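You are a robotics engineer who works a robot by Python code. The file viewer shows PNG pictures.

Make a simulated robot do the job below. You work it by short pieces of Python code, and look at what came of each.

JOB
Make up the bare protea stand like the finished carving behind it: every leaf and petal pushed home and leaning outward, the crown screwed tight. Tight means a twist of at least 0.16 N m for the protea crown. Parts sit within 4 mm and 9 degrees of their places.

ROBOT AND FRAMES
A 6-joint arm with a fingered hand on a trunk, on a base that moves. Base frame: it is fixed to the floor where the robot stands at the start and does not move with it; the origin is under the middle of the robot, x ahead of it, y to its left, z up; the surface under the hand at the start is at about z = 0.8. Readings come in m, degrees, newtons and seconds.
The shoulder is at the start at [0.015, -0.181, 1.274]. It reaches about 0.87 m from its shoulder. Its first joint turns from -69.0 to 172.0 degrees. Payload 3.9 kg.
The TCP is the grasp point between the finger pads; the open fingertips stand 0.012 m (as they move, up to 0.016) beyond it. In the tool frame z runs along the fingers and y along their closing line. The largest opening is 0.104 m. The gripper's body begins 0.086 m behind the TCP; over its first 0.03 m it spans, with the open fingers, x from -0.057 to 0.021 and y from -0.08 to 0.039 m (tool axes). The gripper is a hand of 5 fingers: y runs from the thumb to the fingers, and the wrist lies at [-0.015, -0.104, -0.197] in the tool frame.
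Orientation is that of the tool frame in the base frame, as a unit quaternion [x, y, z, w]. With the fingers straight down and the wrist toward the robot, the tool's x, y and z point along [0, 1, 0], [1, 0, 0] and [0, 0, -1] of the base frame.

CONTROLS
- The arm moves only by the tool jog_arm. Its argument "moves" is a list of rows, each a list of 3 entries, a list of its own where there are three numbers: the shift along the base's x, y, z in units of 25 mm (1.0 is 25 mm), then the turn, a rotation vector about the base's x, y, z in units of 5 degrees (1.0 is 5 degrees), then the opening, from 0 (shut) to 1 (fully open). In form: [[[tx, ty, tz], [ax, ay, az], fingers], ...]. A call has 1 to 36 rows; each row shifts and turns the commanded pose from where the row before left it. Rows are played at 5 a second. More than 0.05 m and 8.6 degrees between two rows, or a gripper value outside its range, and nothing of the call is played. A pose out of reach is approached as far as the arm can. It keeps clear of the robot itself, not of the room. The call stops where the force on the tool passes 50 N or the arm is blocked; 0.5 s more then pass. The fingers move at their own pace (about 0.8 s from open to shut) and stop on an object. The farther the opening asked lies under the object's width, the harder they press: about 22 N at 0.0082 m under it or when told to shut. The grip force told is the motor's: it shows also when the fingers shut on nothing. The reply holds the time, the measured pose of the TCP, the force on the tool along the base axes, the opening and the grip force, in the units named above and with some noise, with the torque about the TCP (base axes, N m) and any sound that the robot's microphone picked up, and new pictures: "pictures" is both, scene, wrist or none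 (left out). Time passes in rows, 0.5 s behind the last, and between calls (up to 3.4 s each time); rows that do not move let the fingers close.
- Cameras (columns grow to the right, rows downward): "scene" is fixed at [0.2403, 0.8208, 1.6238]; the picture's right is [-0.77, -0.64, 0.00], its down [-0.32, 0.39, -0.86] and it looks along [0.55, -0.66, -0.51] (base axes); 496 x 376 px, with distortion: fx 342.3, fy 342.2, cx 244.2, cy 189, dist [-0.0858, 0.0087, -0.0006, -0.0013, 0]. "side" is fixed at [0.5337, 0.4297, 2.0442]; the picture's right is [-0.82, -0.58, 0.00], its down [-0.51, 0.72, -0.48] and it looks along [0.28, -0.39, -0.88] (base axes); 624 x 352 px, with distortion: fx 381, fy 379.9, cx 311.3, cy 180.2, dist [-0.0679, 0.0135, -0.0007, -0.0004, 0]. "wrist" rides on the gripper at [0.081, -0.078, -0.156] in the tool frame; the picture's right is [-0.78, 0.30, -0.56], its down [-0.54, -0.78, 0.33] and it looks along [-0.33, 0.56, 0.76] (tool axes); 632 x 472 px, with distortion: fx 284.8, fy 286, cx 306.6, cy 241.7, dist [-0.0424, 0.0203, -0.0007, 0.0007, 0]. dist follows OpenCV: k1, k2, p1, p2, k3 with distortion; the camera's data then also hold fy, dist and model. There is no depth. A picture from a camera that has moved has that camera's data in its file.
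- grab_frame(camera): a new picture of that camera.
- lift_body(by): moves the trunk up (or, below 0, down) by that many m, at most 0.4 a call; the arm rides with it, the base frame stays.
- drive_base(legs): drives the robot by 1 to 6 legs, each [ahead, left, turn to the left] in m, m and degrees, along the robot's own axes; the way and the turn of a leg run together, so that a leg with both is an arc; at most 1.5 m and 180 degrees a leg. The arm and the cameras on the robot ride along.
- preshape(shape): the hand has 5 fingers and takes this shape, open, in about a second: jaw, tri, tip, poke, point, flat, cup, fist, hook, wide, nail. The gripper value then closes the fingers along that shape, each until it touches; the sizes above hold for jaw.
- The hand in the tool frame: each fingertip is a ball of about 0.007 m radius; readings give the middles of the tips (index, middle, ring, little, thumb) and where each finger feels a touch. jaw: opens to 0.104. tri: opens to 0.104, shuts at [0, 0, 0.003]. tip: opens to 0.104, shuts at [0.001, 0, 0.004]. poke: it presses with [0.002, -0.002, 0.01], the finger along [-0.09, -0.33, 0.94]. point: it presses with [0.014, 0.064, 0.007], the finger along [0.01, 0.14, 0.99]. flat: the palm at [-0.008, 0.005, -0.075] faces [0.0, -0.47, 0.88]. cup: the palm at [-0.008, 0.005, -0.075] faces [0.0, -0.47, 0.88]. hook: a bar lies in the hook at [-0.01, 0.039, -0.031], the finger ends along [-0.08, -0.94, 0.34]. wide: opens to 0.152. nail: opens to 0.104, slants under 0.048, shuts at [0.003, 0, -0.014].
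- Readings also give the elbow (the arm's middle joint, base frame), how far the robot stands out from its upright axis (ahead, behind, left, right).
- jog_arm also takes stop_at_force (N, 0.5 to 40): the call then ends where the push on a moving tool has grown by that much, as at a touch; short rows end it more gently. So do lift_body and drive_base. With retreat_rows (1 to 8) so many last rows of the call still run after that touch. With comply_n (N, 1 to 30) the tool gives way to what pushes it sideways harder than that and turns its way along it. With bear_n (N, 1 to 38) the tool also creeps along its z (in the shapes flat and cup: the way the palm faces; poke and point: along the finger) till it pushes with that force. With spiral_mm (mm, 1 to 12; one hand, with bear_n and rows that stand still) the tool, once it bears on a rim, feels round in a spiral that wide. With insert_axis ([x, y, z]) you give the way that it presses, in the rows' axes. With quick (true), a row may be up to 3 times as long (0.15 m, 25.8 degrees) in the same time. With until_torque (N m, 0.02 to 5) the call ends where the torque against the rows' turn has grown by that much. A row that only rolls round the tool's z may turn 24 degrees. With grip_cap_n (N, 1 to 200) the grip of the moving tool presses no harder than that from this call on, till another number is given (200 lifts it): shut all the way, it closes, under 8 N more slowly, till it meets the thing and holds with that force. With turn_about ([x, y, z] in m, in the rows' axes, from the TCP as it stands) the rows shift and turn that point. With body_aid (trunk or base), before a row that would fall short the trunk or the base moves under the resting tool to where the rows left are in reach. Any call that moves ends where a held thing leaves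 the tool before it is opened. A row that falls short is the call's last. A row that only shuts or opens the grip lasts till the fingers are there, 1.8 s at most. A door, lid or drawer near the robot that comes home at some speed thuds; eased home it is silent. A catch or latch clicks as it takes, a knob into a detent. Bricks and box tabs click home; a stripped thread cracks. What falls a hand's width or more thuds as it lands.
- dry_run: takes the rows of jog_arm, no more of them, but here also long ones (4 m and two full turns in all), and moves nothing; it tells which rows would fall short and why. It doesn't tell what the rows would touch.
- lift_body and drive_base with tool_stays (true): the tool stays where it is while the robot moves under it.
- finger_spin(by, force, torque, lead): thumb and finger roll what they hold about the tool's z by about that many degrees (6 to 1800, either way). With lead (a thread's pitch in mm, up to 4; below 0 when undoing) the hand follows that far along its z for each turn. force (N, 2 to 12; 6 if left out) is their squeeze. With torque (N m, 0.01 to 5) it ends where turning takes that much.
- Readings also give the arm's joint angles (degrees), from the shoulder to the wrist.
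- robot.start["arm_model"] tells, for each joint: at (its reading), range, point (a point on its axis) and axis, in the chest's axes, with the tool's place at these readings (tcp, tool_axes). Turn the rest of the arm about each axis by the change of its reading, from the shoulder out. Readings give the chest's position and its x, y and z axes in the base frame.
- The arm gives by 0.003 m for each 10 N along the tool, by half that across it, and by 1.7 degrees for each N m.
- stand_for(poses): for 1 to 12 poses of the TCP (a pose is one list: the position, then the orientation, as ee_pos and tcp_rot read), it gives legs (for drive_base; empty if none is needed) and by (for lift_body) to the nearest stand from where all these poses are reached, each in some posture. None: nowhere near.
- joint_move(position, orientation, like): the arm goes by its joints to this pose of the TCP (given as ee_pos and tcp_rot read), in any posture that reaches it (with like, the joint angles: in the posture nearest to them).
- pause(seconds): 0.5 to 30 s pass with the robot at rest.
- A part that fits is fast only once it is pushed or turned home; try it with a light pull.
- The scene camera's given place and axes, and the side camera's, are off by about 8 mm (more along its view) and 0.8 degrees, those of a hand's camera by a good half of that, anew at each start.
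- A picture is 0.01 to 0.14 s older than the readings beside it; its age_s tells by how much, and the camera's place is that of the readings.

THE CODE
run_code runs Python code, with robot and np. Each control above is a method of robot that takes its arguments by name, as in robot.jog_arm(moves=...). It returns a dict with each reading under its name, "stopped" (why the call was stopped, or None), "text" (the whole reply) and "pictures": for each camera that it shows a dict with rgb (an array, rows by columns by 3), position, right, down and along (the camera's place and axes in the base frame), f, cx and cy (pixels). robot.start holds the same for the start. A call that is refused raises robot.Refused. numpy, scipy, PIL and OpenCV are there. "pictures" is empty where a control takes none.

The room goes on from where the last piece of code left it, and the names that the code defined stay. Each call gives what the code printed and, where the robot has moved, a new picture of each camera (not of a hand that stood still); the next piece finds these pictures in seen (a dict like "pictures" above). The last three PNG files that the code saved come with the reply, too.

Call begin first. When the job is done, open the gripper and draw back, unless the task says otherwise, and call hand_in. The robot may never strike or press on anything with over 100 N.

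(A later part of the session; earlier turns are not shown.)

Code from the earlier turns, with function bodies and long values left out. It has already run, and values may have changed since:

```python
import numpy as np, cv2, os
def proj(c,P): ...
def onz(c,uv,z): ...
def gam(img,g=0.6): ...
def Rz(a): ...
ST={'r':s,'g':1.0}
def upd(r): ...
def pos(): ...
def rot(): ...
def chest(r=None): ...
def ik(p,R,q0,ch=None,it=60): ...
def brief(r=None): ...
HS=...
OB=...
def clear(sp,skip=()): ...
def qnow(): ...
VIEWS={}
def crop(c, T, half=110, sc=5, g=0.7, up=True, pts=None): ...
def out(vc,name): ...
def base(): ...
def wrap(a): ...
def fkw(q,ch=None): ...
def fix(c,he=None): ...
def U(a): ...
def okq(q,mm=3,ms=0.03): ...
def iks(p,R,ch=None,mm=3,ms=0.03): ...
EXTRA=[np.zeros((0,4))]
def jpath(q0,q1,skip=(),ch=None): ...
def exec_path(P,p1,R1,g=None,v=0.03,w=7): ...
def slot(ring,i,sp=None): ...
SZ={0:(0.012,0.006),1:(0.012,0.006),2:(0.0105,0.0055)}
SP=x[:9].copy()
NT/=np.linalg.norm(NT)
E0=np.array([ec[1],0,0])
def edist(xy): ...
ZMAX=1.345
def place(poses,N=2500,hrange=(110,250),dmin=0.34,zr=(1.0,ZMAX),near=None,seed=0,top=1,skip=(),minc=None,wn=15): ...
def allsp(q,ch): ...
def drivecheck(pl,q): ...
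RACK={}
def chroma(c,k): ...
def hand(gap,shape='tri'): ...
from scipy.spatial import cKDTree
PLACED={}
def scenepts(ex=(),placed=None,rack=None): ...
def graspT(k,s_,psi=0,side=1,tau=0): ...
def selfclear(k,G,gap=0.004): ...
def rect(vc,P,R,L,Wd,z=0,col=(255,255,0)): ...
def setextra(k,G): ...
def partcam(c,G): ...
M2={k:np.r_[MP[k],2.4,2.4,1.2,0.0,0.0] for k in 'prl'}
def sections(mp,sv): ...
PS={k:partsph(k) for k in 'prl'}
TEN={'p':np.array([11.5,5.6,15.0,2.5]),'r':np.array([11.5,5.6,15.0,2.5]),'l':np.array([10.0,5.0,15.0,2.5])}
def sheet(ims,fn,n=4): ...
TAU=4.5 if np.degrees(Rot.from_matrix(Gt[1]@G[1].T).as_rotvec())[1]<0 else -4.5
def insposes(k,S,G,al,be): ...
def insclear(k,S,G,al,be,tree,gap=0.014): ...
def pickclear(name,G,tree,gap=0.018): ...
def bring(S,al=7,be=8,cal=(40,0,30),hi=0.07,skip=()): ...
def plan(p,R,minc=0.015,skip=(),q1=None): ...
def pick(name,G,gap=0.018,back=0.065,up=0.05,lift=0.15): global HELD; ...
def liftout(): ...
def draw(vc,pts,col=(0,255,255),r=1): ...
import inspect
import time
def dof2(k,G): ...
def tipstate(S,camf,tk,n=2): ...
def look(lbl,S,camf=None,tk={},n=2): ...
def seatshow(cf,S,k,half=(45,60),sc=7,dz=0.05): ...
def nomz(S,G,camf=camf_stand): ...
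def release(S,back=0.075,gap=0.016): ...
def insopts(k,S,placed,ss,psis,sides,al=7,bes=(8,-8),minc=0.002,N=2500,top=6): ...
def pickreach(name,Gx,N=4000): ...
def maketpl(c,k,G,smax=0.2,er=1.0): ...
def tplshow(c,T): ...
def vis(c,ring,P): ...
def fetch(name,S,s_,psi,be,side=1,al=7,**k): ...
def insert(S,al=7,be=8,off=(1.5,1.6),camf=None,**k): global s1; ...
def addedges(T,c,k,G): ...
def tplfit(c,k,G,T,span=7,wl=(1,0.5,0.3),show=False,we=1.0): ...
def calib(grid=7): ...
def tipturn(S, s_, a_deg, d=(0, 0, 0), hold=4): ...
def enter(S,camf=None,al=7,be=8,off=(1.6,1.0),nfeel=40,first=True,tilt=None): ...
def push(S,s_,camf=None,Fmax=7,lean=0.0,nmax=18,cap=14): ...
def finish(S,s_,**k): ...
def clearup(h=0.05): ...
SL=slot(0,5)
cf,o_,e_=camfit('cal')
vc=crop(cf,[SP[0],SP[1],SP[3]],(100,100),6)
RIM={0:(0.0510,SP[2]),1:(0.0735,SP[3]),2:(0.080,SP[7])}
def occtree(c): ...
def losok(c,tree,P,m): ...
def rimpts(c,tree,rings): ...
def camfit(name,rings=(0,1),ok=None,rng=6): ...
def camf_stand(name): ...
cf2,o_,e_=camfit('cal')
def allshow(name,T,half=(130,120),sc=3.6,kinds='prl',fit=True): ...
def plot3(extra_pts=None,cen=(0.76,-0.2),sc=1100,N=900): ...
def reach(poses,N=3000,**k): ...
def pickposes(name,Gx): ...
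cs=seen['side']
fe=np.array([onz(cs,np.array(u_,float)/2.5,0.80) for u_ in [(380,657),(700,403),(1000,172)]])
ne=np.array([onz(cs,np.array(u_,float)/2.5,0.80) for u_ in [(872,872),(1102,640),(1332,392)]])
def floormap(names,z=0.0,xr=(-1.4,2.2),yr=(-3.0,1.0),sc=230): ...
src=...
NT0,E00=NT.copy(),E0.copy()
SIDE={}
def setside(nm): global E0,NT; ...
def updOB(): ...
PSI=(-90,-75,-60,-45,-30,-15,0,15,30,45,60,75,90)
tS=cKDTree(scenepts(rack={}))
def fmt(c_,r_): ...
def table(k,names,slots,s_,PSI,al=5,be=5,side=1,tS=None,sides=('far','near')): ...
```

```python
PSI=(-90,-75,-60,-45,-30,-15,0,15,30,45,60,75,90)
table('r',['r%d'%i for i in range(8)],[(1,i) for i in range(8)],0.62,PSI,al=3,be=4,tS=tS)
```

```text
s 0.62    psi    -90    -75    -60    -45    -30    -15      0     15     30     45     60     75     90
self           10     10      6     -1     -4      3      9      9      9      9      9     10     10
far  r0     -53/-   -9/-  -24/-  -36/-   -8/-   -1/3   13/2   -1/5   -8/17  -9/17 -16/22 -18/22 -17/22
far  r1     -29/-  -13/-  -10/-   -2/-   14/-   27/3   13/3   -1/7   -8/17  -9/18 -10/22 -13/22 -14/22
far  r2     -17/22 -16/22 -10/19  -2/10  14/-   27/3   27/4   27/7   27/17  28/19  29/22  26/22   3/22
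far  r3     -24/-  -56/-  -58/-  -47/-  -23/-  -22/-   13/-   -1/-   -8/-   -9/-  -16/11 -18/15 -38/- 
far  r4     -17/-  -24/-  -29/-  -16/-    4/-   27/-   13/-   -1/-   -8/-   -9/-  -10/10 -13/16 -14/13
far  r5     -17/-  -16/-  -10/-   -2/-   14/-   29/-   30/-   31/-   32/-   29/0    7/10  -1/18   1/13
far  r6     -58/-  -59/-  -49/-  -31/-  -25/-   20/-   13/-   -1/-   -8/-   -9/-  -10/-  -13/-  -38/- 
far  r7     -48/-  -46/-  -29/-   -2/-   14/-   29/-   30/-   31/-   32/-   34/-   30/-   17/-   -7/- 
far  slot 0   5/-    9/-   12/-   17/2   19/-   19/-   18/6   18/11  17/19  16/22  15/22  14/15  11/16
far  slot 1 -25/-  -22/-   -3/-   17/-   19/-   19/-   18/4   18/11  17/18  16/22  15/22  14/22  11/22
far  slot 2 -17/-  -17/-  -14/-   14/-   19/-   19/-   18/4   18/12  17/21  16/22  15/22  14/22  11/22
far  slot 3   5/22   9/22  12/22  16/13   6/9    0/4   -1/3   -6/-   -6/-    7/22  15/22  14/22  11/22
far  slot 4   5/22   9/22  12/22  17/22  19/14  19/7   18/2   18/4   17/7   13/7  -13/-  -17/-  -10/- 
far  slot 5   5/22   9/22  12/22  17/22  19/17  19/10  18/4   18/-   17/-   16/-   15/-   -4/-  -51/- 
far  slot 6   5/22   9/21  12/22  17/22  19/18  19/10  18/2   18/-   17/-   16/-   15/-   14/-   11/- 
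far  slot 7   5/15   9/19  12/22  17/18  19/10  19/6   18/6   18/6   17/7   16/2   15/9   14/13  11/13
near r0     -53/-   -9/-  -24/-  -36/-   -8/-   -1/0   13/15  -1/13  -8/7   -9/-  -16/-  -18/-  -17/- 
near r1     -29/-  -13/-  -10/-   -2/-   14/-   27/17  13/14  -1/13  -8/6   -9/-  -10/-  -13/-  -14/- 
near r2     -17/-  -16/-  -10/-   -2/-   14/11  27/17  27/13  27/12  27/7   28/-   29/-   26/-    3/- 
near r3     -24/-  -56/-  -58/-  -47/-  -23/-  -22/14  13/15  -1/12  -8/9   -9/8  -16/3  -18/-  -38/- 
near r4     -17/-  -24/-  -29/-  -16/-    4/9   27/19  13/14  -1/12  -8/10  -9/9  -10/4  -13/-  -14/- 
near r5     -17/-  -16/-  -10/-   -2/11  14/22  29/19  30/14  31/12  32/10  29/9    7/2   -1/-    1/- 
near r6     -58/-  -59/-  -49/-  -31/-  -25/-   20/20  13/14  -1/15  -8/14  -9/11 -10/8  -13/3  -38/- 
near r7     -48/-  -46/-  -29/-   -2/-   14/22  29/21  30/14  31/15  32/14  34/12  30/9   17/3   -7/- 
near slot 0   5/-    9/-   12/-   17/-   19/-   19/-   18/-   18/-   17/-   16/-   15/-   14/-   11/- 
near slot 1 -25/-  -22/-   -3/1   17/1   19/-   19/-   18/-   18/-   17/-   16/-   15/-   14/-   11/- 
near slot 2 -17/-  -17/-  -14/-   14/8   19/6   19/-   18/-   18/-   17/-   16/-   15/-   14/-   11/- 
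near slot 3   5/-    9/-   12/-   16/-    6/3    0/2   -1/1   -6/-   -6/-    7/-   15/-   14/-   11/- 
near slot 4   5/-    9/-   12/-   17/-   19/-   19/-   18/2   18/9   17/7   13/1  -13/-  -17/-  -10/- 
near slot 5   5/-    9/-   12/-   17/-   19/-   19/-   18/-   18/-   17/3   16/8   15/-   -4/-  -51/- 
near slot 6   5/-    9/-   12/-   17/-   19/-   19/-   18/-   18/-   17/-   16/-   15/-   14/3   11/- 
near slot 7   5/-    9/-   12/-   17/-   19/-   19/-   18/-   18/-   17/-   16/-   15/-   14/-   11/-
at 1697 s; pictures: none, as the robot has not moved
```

```python
c_ref=VIEWS['cal']
def simview(k,G,sc=4):
    pc=partcam(c_ref,G);im=np.full((472*sc,632*sc,3),200,np.uint8);L_,Wd,H,top=TEN[k]/1000
    box=np.array([[a*Wd/2,b*L_/2,z] for a in(1,-1) for b in(1,-1) for z in(top,-H)]);P2=lambda X:(cv2.convexHull((proj(pc,X)*sc).astype(np.int32)))
    cv2.fillConvexPoly(im,P2(box),(150,90,20));Sx=sections(M2[k],np.linspace(0.02,1,25));n=len(Sx)//2
    for i in range(n-1): cv2.fillConvexPoly(im,P2(np.vstack([Sx[i],Sx[i+1],Sx[n+i],Sx[n+i+1]])),(40+4*i,140,40) if k=='l' else (200,40+3*i,60))
    cv2.polylines(im,[P2(box)],True,(0,0,0),1)
    for h in hand(0.004):
        X=G[1]@h[:3]+G[0];D=(X-pc['position'])@pc['along']
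        if D>0.05 and h[1]<0: u=proj(pc,X)[0];cv2.circle(im,(int(u[0]*sc),int(u[1]*sc)),int(h[3]/np.linalg.norm(X-pc['position'])*285*sc),(30,90,110),2)
    im=im[200*sc:380*sc,190*sc:370*sc];return cv2.resize(im,(330,330),interpolation=cv2.INTER_AREA)
ims=[]
for k_,s_ in (('l',0.74),('l',0.55),('r',0.68)):
    for ps_ in (-45,-20,0,15,30,50):
        g_=graspT(k_,s_,ps_,1,TAU);im=simview(k_,g_);cv2.putText(im,f'{k_} s{s_} psi{ps_} self{round(selfclear(k_,g_)*1000)}',(4,14),0,0.5,(0,0,0),1);ims.append(im)
sheet(ims,'a.png',6)
```

```text
at 1697 s; pictures: a.png
```

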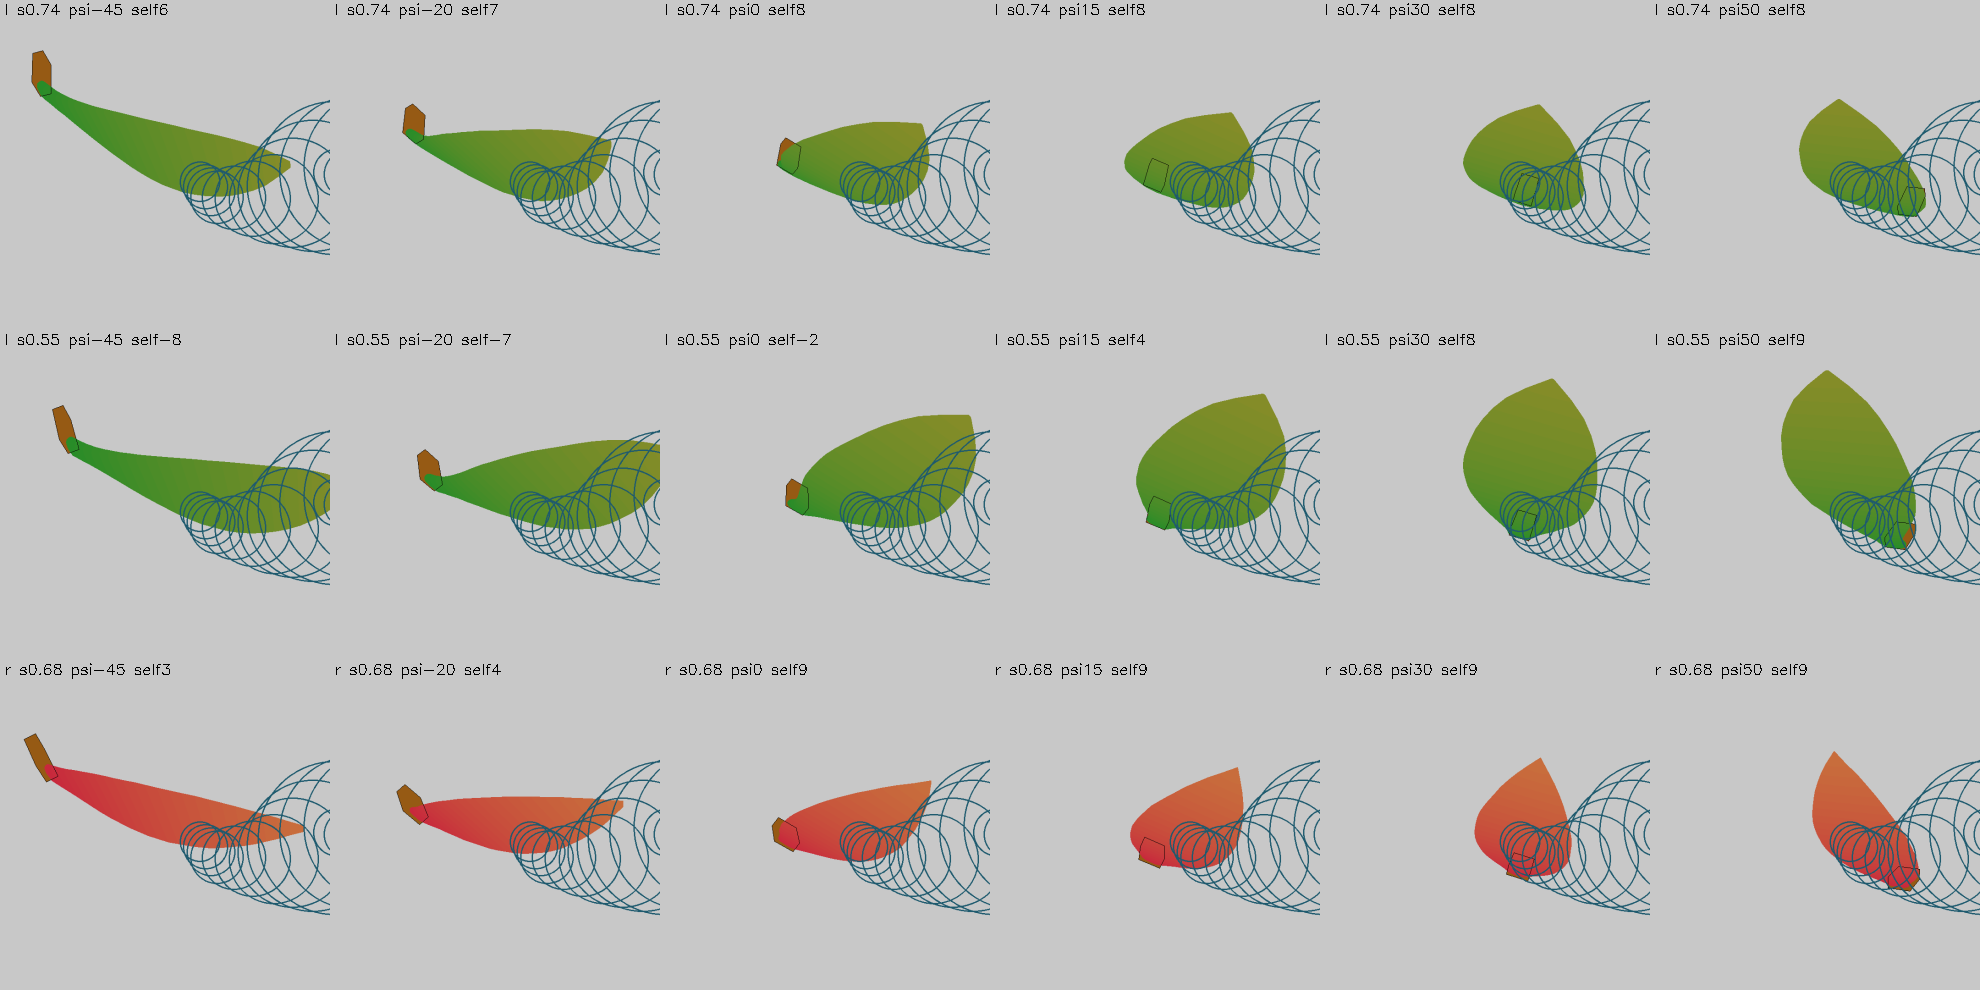

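```python
for nm in ('nav1','nav2','nav3','nav4'): print(nm,VIEWS[nm]['r']['robot x, y, heading'],VIEWS[nm]['r']['stands out'],VIEWS[nm]['r']['joint angles'])
def carry(qs=None):
    dz=ZMAX-chest()[0][2]
    if dz>0.02: upd(robot.lift_body(by=float(min(dz,ST['r']['trunk travel left (down, up)'][1]))))
    q0=qnow();cands=[np.array([a,b,0,e,f,w,r]) for a in (25,40,55) for b in (12,25) for e in (115,128) for f in sorted({float(np.clip(q0[4],-60,100)),15.0,float(np.clip(q0[4],-20,50))}) for w in (-85,-55) for r in (float(np.clip(q0[6],-150,150)),)]
    def okc(q):
        sp=allsp(q,chest());b=base();return (sp[:,2]-sp[:,3]).min()>1.04 and (np.linalg.norm(sp[:,:2]-b[:2],axis=1)+sp[:,3]).max()<0.62 and (sp[:len(HS),2]-sp[:len(HS),3]).min()>1.16 and (not len(EXTRA[0]) or (sp[-len(EXTRA[0]):,2]).min()>1.15)
    for q in sorted([q for q in cands if okc(q)],key=lambda q:np.abs(q-q0).sum()):
        p,R=fkw(q);P=plan(p,R,q1=q)
        if P:
            r=exec_path(P,p,R)
            if r['stopped']: raise RuntimeError('stopped')
            return q
    raise RuntimeError('no carry')
def drive_to(x,y,h=None):
    b=base();d=Rz(-b[2])[:2,:2]@(np.array([x,y])-b[:2]);n=int(np.ceil(np.linalg.norm(d)/1.45));legs=[[float(d[0]/n),float(d[1]/n),0]]*n if np.linalg.norm(d)>0.01 else []
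    if h is not None and abs(wrap(h-b[2]))>2: legs.append([0,0,float(wrap(h-b[2]))])
    if not legs: return
    r=upd(robot.drive_base(legs=legs))
    if r['stopped']: raise RuntimeError('drive stopped '+r['stopped'])
print(clearup());print(carry());brief();print(ST['r']['stands out'],ST['r']['elbow'])
drive_to(1.55,-0.1,175);drive_to(1.32,-1.2);print(base())
```

```text
nav1 [-0.2984, -0.0026, -59.5] [0.512, 0.313, 0.296, 0.587] [7.2, 93.7, 0.0, 132.5, 47.8, -51.0, 59.6]
nav2 [-0.318, -0.4092, -59.7] [0.512, 0.319, 0.294, 0.587] [7.2, 93.8, 0.0, 132.5, 47.8, -51.0, 59.6]
nav3 [-0.099, 0.0515, -105.9] [0.512, 0.311, 0.284, 0.587] [7.2, 93.6, 0.0, 132.7, 47.7, -51.1, 59.7]
nav4 [-0.0789, -1.6764, 28.0] [0.511, 0.303, 0.291, 0.59] [7.0, 94.1, 0.0, 132.9, 47.5, -51.0, 60.2]
(np.float64(0.05192051832901219), 'op3')
[ 55.   25.    0.  128.   -6.  -55.  -47.6]
t 1703.4 p [ 0.9907 -0.2719  1.6188] F [0.6, 1.1, -0.2] T [0.02, 0.02, 0.02] gap 0.0152 gf 0.1 q [56.9, 21.8, 0.0, 127.6, -6.6, -55.9, -51.0]  
[0.473, 0.318, 0.284, 0.402] [1.1284, -0.1553, 1.1827]
[  1.3116  -1.2368 176.    ]
at 1714 s; pictures: scene, wrist, side
```

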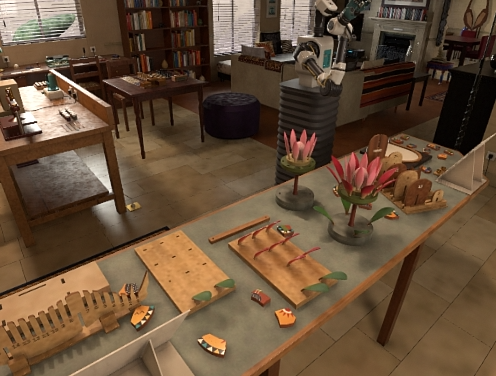

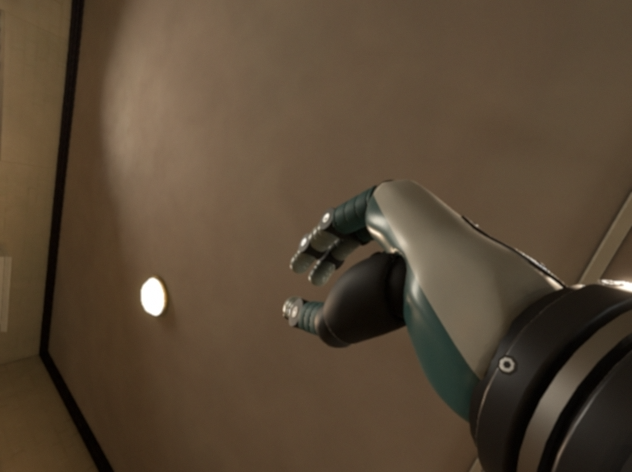

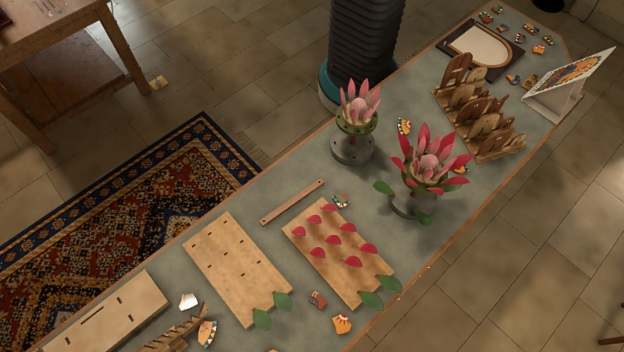

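```python
OB['cam']=(0.24,0.82,0.08,1.72)
drive_to(1.25,-2.0,100);print(base())
drive_to(0.25,-2.04,40);print(base())
```

```text
[ 1.2528 -1.999  99.9   ]
[ 0.2523 -2.0436 38.9   ]
at 1729 s; pictures: scene, wrist, side
```

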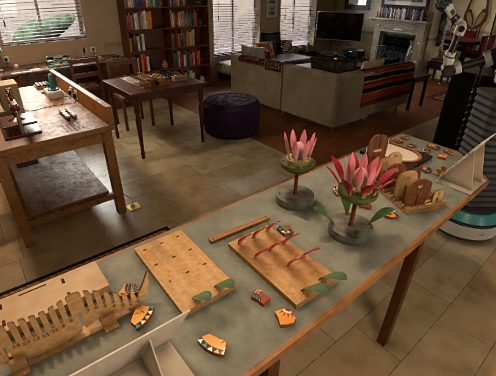

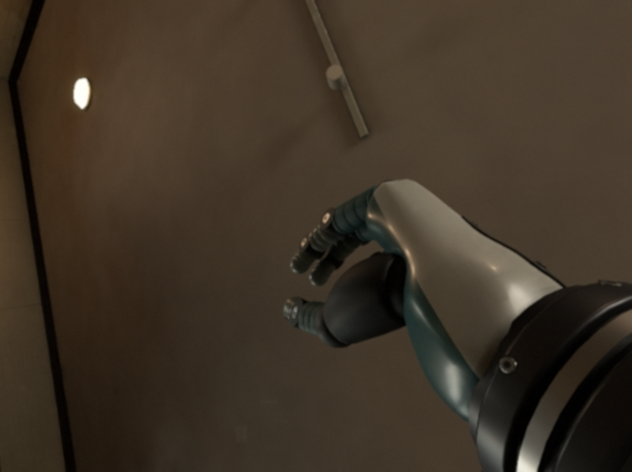

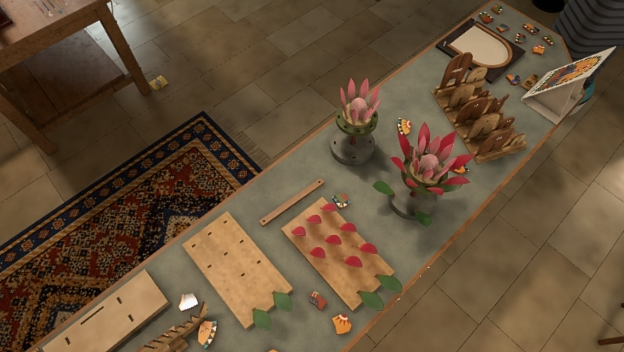

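```python
drive_to(-0.14,-1.58,0);print(base())
drive_to(-0.21,-1.15);print(base())
drive_to(-0.10,-0.6);print(base())
drive_to(0.03,-0.05,-10);print(base());setside('near');print(edist(base()))
```

```text
[-0.1454 -1.5724 -0.7   ]
[-0.2052 -1.1562 -0.9   ]
[-0.1047 -0.5891 -0.5   ]
[  0.0348  -0.0289 -10.7   ]
0.3785572010366195
at 1745 s; pictures: scene, wrist, side
```

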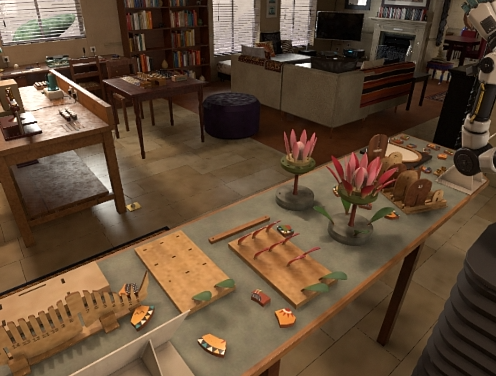

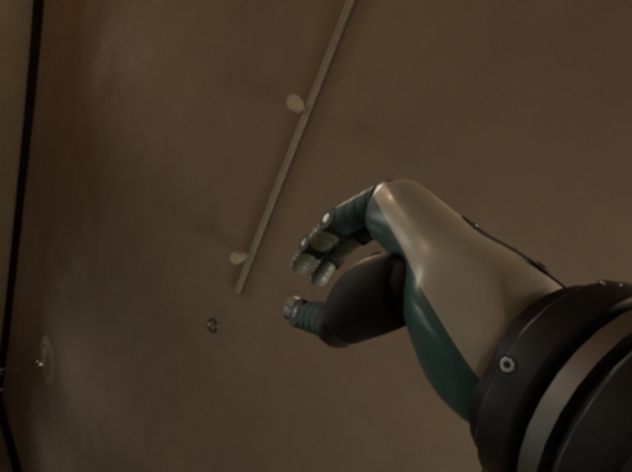

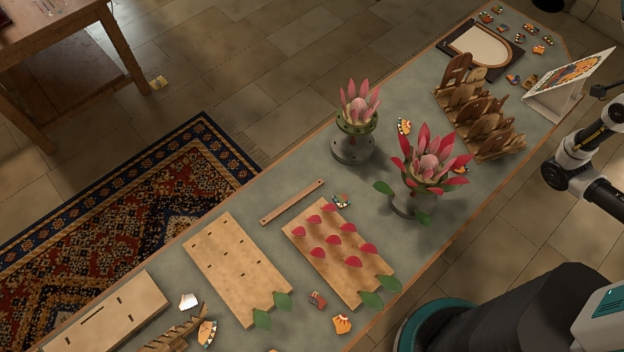

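```python
print(onz(cs,np.array([1500,852])/2.5,0.0),onz(cs,np.array([1556,765])/2.5,0.0))
ROUTE=[(1.34,-1.2,175),(1.25,-2.0,100),(0.25,-2.04,40),(-0.14,-1.58,0),(-0.21,-1.15,0),(-0.10,-0.6,0),(0.03,-0.1,-10)]
def cross(to):
    carry();b=base()
    if to=='near':
        setside('far');P_=np.r_[b[:2],0]+max(0.45-edist(b),0)*NT;drive_to(P_[0],P_[1],175)
        for w in ROUTE:
            if w is ROUTE[0] and b[1]<-1.1: continue
            drive_to(*w)
    else:
        setside('near');P_=np.r_[b[:2],0]+(0.41-edist(b))*NT;drive_to(P_[0],P_[1],0)
        drive_to(*ROUTE[5]);drive_to(*ROUTE[4]);drive_to(-0.14,-1.58,40);drive_to(0.25,-2.04,100);drive_to(1.25,-2.0,175);drive_to(1.36,-1.1)
    setside(to);print(to,base())
SIDE['dmax']=0.46
for n_,s_,ps_ in [('l2',0.72,-20),('l2',0.72,-30),('l2',0.68,-10),('l0',0.72,-20),('l1',0.72,-20),('l3',0.55,30)]:
    g_=graspT('l',s_,ps_,1,TAU);print(n_,s_,ps_,round(selfclear('l',g_)*1000),round(pickclear(n_,g_,cKDTree(scenepts([n_],placed={})))*1000),pickreach(n_,g_))
setside('far')
for i,s_,ps_ in [(0,0.72,-20),(0,0.72,-30),(2,0.72,-20),(2,0.72,-30),(3,0.72,-20),(1,0.55,30),(1,0.55,25)]:
    g_=graspT('l',s_,ps_,1,TAU);print(i,s_,ps_,round(insclear('l',slot(2,i),g_,5,5,tS)*1000),reach(insposes('l',slot(2,i),g_,5,5)))
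setside('near');SIDE['dmax']=0.46
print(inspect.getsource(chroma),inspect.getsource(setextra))
```

```text
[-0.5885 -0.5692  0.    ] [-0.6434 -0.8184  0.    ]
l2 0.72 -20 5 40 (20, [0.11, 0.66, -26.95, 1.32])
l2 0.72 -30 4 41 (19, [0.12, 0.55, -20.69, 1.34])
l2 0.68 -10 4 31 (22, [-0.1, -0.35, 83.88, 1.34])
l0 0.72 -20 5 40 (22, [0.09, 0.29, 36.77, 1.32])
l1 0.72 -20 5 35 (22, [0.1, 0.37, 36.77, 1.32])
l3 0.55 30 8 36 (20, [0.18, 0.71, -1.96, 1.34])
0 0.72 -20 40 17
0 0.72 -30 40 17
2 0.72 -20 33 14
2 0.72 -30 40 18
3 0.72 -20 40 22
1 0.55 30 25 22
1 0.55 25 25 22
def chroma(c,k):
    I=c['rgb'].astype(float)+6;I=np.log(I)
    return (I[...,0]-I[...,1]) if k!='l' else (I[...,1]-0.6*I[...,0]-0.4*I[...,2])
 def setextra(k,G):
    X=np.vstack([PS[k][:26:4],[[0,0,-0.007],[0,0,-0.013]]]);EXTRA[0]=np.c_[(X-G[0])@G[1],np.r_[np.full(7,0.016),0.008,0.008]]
at 1745 s; pictures: none, as the robot has not moved
```

```python
src=src.replace('idx=np.arange(N);Qs=[]','idx=np.arange(N)[(XY[:,1]<SIDE["ymax"])&(XY[:,1]>SIDE["ymin"])];Qs=[]');exec(src)
def setside(nm):
    global NT,E0
    if nm=='far': NT,E0=NT0.copy(),E00.copy();SIDE.update(nm=nm,dmax=0.8,hr=(90,280),ymax=9,ymin=-9)
    else: NT,E0=-NT0,E00-0.675*NT0;SIDE.update(nm=nm,dmax=0.46,hr=(-90,100),ymax=0.5,ymin=-0.55)
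setside('near')
def setextra(k,G):
    X=np.vstack([PS[k][:26:4],[[0,0,-0.007],[0,0,-0.013]]]);w={'p':0.016,'r':0.021,'l':0.025}[k];EXTRA[0]=np.c_[(X-G[0])@G[1],np.r_[0.01,0.014,np.full(5,w),0.008,0.008]]
def rackof(n): return 'B' if n[0]=='p' or n in('l0','l1') else 'A'
Gx=graspT('l',0.72,-20,1,TAU);ims=pick('l2',Gx,gap=0.022);sheet(ims,'a.png',3)
```

```text
base [-0.0992 -0.4319 97.6   ] 1.344 S 19.3
pre 0.18 x [ 0.7  0.  -0.1  0.3  0.   0.4] tip [ 0.82 -0.25 -0.12] ten [10.   5.  16.3  2.5] 49 0 0.12
at x [-1.1 -0.8  0.1  0.4 -0.2 -0.1] tip [-0.84 -0.16 -0.15] ten [10.   5.  16.3  2.5] 39 0 0.08
grip 8.2 [0.08 0.01 0.86] [[0.0082, 0.0043, 0.0041], [-0.0079, 0.0034, 0.0039], None, None, [0.0006, -0.0016, 0.003]]
out [[0.0076, 0.005, 0.0038], [-0.0083, 0.0027, 0.0032], None, None, [0.0002, -0.0018, 0.003]]
lifted x [ 0.8 -0.2 -0.  -3.3 -1.3 -2.1] tip [ 2.55 -2.47 -1.39] ten [10.   5.  16.3  2.5] 44 0 0.14
at 1775 s; pictures: scene, wrist, side, a.png
```

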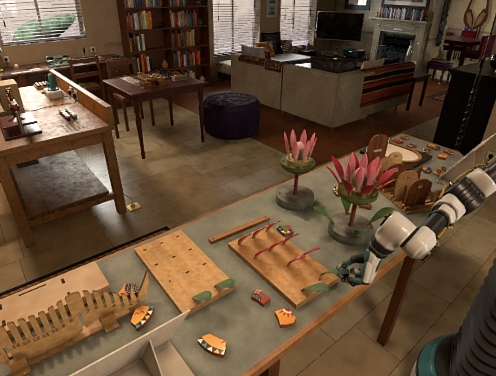

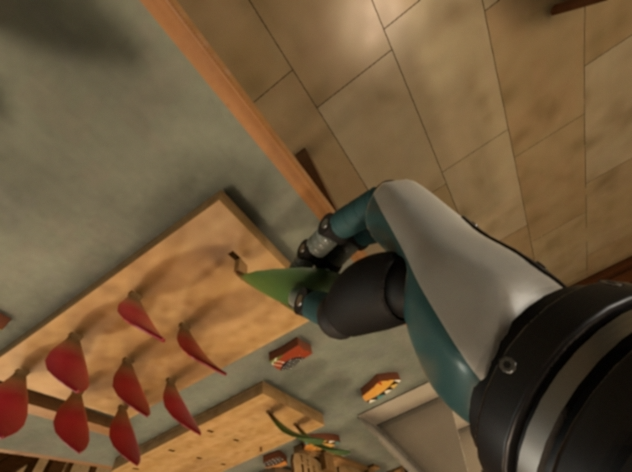

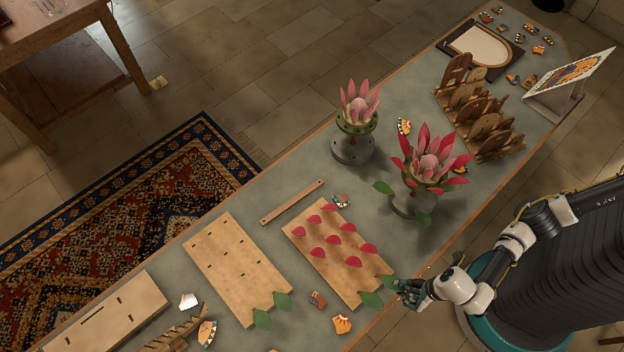

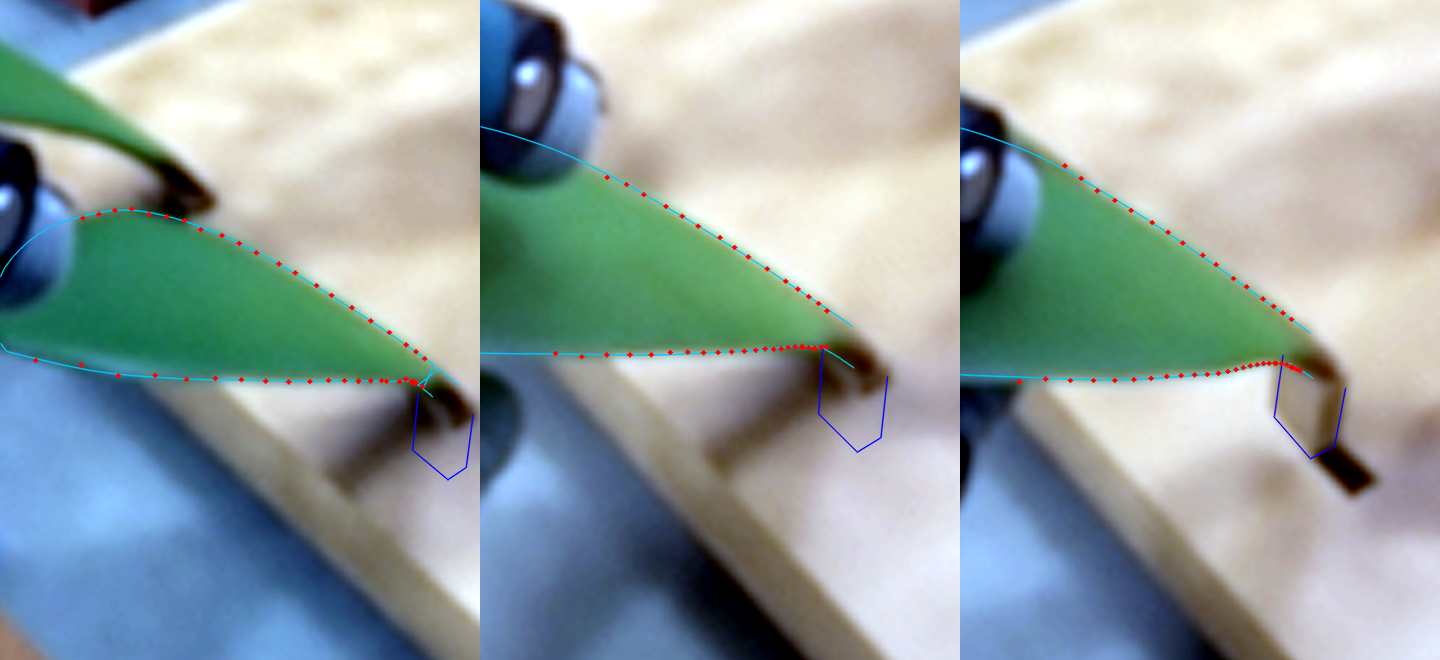

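```python
liftout();updOB();cross('far');print(ST['r'].get('touch'))
```

```text
up [[0.0091, 0.0052, 0.0039], [-0.0079, 0.0026, 0.0029], None, None, [-0.0012, -0.0016, 0.0033]]
Traceback (most recent call last):
  File "code163", line 1, in <module>
    liftout();updOB();cross('far');print(ST['r'].get('touch'))
                      ~~~~~^^^^^^^
  File "code161", line 4, in cross
    carry();b=base()
    ~~~~~^^
  File "code158", line 14, in carry
    raise RuntimeError('no carry')
RuntimeError: no carry
at 1778 s; pictures: scene, wrist, side
```

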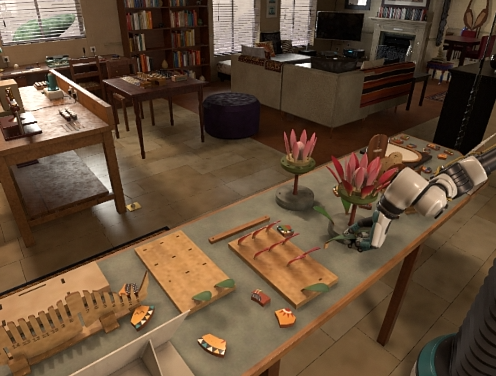

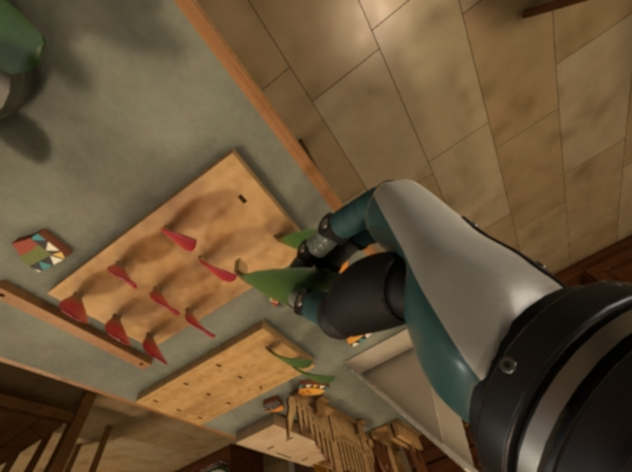

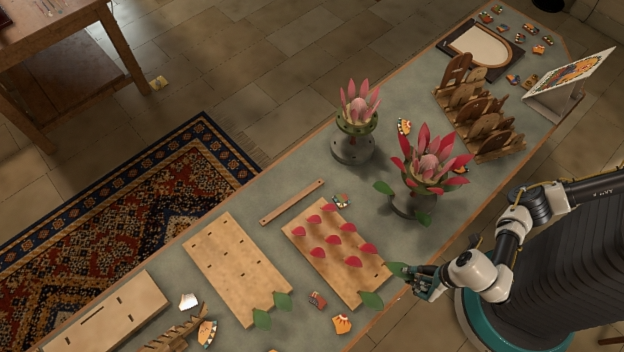

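```python
brief();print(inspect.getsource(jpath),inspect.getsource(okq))
q0=qnow()
for q in [np.array([a,b,0,e,f,w,q0[6]]) for a,b,e in ((40,25,128),(55,25,128)) for f in (q0[4],15) for w in (-85,-55)]:
    sp=allsp(q,chest());b=base();P_,cl=jpath(q0,q,())
    print(q,round((sp[:,2]-sp[:,3]).min(),3),round((np.linalg.norm(sp[:,:2]-b[:2],axis=1)+sp[:,3]).max(),3),np.round(fkw(q)[0],2),bool(P_),cl)
```

```text
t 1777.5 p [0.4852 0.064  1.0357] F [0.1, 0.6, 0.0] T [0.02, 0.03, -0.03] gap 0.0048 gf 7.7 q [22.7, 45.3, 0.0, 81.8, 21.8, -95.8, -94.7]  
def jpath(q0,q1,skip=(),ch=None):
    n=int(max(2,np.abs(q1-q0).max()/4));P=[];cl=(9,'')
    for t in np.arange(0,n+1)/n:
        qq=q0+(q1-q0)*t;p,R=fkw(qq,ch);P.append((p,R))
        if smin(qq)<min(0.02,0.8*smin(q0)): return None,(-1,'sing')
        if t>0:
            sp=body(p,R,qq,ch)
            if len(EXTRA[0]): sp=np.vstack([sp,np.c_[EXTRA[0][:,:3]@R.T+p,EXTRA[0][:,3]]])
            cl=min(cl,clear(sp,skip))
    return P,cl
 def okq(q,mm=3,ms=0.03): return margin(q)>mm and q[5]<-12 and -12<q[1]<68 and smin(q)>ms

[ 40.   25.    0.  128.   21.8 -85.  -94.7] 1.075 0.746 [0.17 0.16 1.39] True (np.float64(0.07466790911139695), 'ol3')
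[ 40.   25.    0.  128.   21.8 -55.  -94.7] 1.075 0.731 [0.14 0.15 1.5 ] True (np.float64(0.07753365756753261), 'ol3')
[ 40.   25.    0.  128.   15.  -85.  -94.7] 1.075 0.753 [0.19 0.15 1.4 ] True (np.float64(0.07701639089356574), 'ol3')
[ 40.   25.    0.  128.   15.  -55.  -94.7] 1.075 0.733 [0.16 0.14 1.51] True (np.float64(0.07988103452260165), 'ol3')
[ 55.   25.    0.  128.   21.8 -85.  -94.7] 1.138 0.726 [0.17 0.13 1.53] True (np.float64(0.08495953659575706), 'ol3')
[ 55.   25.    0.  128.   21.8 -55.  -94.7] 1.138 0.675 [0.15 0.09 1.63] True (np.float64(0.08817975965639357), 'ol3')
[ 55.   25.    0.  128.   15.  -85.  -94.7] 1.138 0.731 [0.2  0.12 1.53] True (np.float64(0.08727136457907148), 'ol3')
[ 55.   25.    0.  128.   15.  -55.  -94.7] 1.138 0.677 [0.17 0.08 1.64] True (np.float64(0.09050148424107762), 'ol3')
at 1778 s; pictures: none, as the robot has not moved
```

```python
def carry():
    dz=ZMAX-chest()[0][2]
    if dz>0.02: upd(robot.lift_body(by=float(min(dz,ST['r']['trunk travel left (down, up)'][1]))))
    q0=qnow();cands=[np.array([a,b,0,e,f,w,r]) for a in (50,58) for b in (15,25) for e in (118,128) for f in sorted({float(np.clip(q0[4],-60,100)),15.0,float(np.clip(q0[4],-20,50))}) for w in (-100,-80,-60) for r in (float(np.clip(q0[6],-150,150)),)]
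    def okc(q):
        sp=allsp(q,chest());b=base();return (sp[:,2]-sp[:,3]).min()>1.09 and (np.linalg.norm(sp[:,:2]-b[:2],axis=1)+sp[:,3]).max()<0.77 and (sp[:len(HS),2]-sp[:len(HS),3]).min()>1.22 and (not len(EXTRA[0]) or (sp[-len(EXTRA[0]):,2]).min()>1.2)
    for q in sorted([q for q in cands if okc(q)],key=lambda q:np.abs(q-q0).sum()):
        p,R=fkw(q);P=plan(p,R,q1=q)
        if P:
            r=exec_path(P,p,R)
            if r['stopped']: raise RuntimeError('stopped')
            return q
    raise RuntimeError('no carry')
def drive_to(x,y,h=None):
    b=base();cl=drivecheck(dict(x=x,y=y,h=b[2] if h is None else h,z=chest()[0][2]),qnow())
    if cl[0]<0.02: raise RuntimeError(f'arm near {cl}')
    d=Rz(-b[2])[:2,:2]@(np.array([x,y])-b[:2]);n=int(np.ceil(np.linalg.norm(d)/1.45));legs=[[float(d[0]/n),float(d[1]/n),0]]*n if np.linalg.norm(d)>0.015 else []
    if h is not None and abs(wrap(h-b[2]))>2: legs.append([0,0,float(wrap(h-b[2]))])
    if not legs: return
    r=upd(robot.drive_base(legs=legs))
    if r['stopped']: raise RuntimeError('drive stopped '+r['stopped'])
cross('far');print(ST['r'].get('touch'))
```

```text
far [  1.3554  -1.1057 173.6   ]
[[0.007, 0.0053, 0.0044], [-0.0074, 0.0032, 0.0028], None, None, [0.0002, -0.0019, 0.0033]]
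at 1822 s; pictures: scene, wrist, side
```

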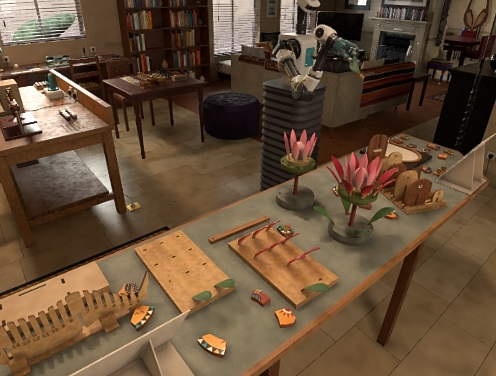

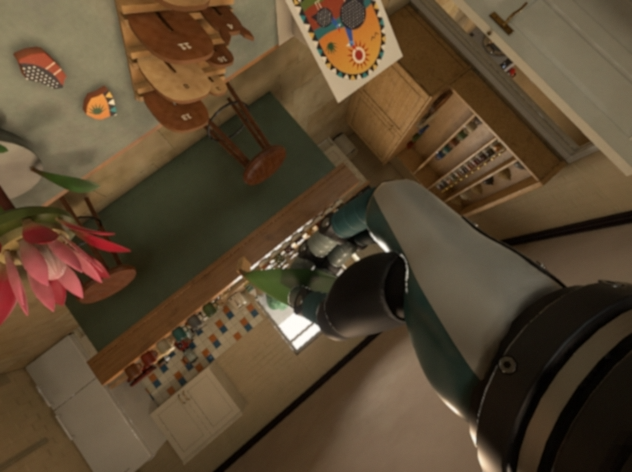

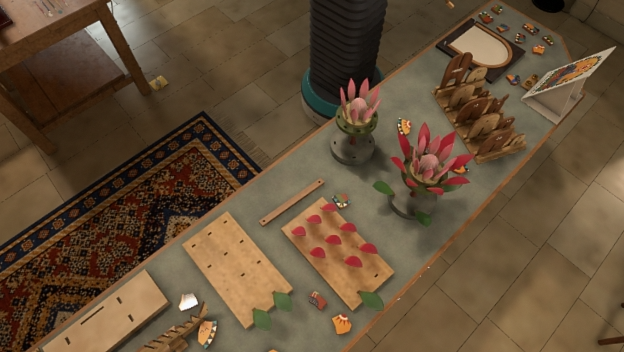

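```python
SL=slot(2,0);im=bring(SL,6,6,cal=(45,0,30),hi=0.08);brief()
cf,o_,e_=camfit('cal',rings=(0,1,2));print([x_[1:3] for x_ in o_],np.round(e_,2).tolist(),cf.get('nrim'),np.round(cf.get('rimres',[]),1))
vc=crop(cf,[SP[0],SP[1],SP[7]+0.03],(90,80),4.5)
for r_ in (1,2): draw(vc,[np.array([SP[0],SP[1],RIM[r_][1]])+RIM[r_][0]*U(a_) for a_ in range(0,360,6)],(255,255,0),1)
for i in range(4): P_,a_=slot(2,i);rect(vc,P_,Rz(a_),*SZ[2],col=(0,255,0))
out(np.hstack([cv2.resize(im,(540,720)),vc['rgb']]),'a.png')
```

```text
base [  1.4047  -0.7443 173.4   ] 1.344 S 9.8
Traceback (most recent call last):
  File "code166", line 1, in <module>
    SL=slot(2,0);im=bring(SL,6,6,cal=(45,0,30),hi=0.08);brief()
                    ~~~~~^^^^^^^^^^^^^^^^^^^^^^^^^^^^^^
  File "code83", line 33, in bring
    travel(*ph,minc=0.003,skip=skip);m=chain_ok([pc]+ps);print('margin',m);assert m>0.5
    ~~~~~~^^^^^^^^^^^^^^^^^^^^^^^^^^
  File "code29", line 44, in travel
    if P is None: raise RuntimeError('no plan')
                  ^^^^^^^^^^^^^^^^^^^^^^^^^^^^^
RuntimeError: no plan
at 1825 s; pictures: scene, wrist, side
```

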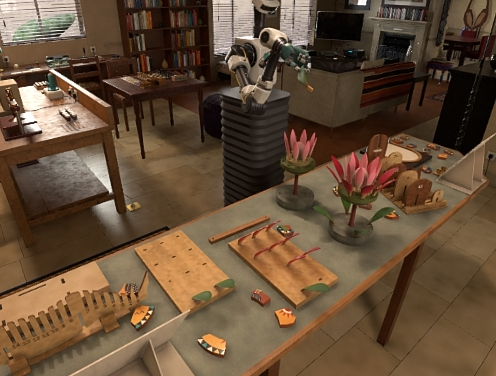

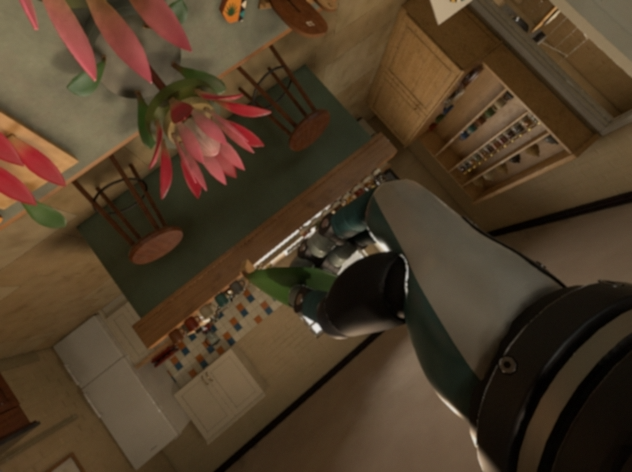

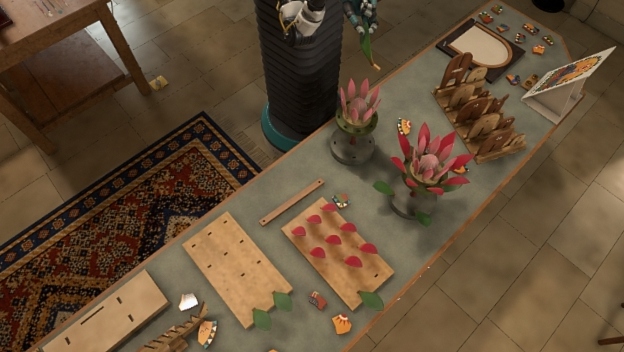

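```python
def trunkclear(P):
    b=base()[:2];m=9
    for p,R in P:
        X=HS[:,:3]@R.T+p;m=min(m,(np.linalg.norm(X[:,:2]-b,axis=1)-HS[:,3]).min())
        if len(EXTRA[0]): m=min(m,np.linalg.norm((EXTRA[0][:,:3]@R.T+p)[:,:2]-b,axis=1).min()-0.02)
    return m
plan0=plan if 'plan0' not in globals() else plan0
def plan(p,R,minc=0.015,skip=(),q1=None):
    P=plan0(p,R,minc,skip,q1)
    if P is not None and trunkclear(P)>min(0.3,trunkclear([P[0],P[-1]])-0.01): return P
    q0=qnow();c0=clear(allsp(q0,chest()),skip)[0];rg=np.random.default_rng(1);best=None
    for q in ([q1] if q1 is not None else sorted(iks(p,R),key=lambda q:np.abs(q-q0).sum())):
        c1=clear(allsp(q,chest()),skip)[0]
        if c1<min(minc,c0-0.003): continue
        need=min(0.02,c0-0.003,c1-0.003);tc=min(0.3,trunkclear([(pos(),rot()),(p,R)])-0.01)
        for it in range(400):
            vias=[]
            if it%2:
                qb,ok=ik(p+np.r_[rg.normal(0,0.06,2),rg.uniform(0.03,0.3)],R,q,it=30)
                if not ok: continue
                vias=[qb]
            if it%4!=1: t=rg.uniform(0.2,0.8);qa=q0+((vias[0] if vias else q)-q0)*t+rg.normal(0,1,7)*[18,10,0,14,20,15,15];vias=[qa]+vias
            if not all(okq(v) for v in vias): continue
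            qs=[q0]+vias+[q];segs=[]
            for a,b in list(zip(qs[:-1],qs[1:]))[::-1]:
                P,cl=jpath(a,b,skip)
                if not P or cl[0]<need or trunkclear(P)<tc: break
                segs.insert(0,P)
            else:
                cost=sum(np.abs(a-b).max() for a,b in zip(qs[:-1],qs[1:]))
                if best is None or cost<best[0]: best=(cost,sum([P[(1 if j else 0):] for j,P in enumerate(segs)],[]))
            if best and it>60: break
        if best: return best[1]
    return None
t0=time.time();im=bring(SL,6,6,cal=(45,0,30),hi=0.08);brief();print(time.time()-t0)
def footshow(name):
    cf,o_,e_=camfit(name,rings=(0,1,2));print([x_[1:3] for x_ in o_],np.round(e_,2).tolist(),cf.get('nrim'),np.round(cf.get('rimres',[]),1))
    vc=crop(cf,[SP[0],SP[1],SP[7]+0.03],(90,80),4.5)
    for r_ in (1,2): draw(vc,[np.array([SP[0],SP[1],RIM[r_][1]])+RIM[r_][0]*U(a_) for a_ in range(0,360,6)],(255,255,0),1)
    for i in range(4): P_,a_=slot(2,i);rect(vc,P_,Rz(a_),*SZ[2],col=(0,255,0))
    return vc['rgb']
out(np.hstack([cv2.resize(im,(540,720)),footshow('cal')]),'a.png')
```

```text
base [  1.4047  -0.7443 173.4   ] 1.344 S 9.9
margin 10.38556345531238
cal x [ 0.1 -0.1 -0.3 -3.3 -2.2 -0.9] tip [ 3.14 -3.79 -2.53] ten [10.   5.  16.3  2.5] 44 17 0.18
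t 1842.6 p [ 1.0238 -0.2373  0.9582] F [-0.6, -1.0, 0.7] T [-0.02, 0.0, 0.02] gap 0.0051 gf 8.4 q [17.3, 47.3, 0.0, 82.1, 60.5, -101.0, 116.8]  
32.05749177932739
[(1, 0), (1, 1), (2, 0), (2, 1), (2, 2), (2, 3)] [[-0.01, -0.1], [-0.08, 0.01], [-0.1, -0.0], [0.1, 0.07], [0.09, 0.06], [0.01, 0.01]] 0 []
at 1843 s; pictures: scene, wrist, side, a.png
```

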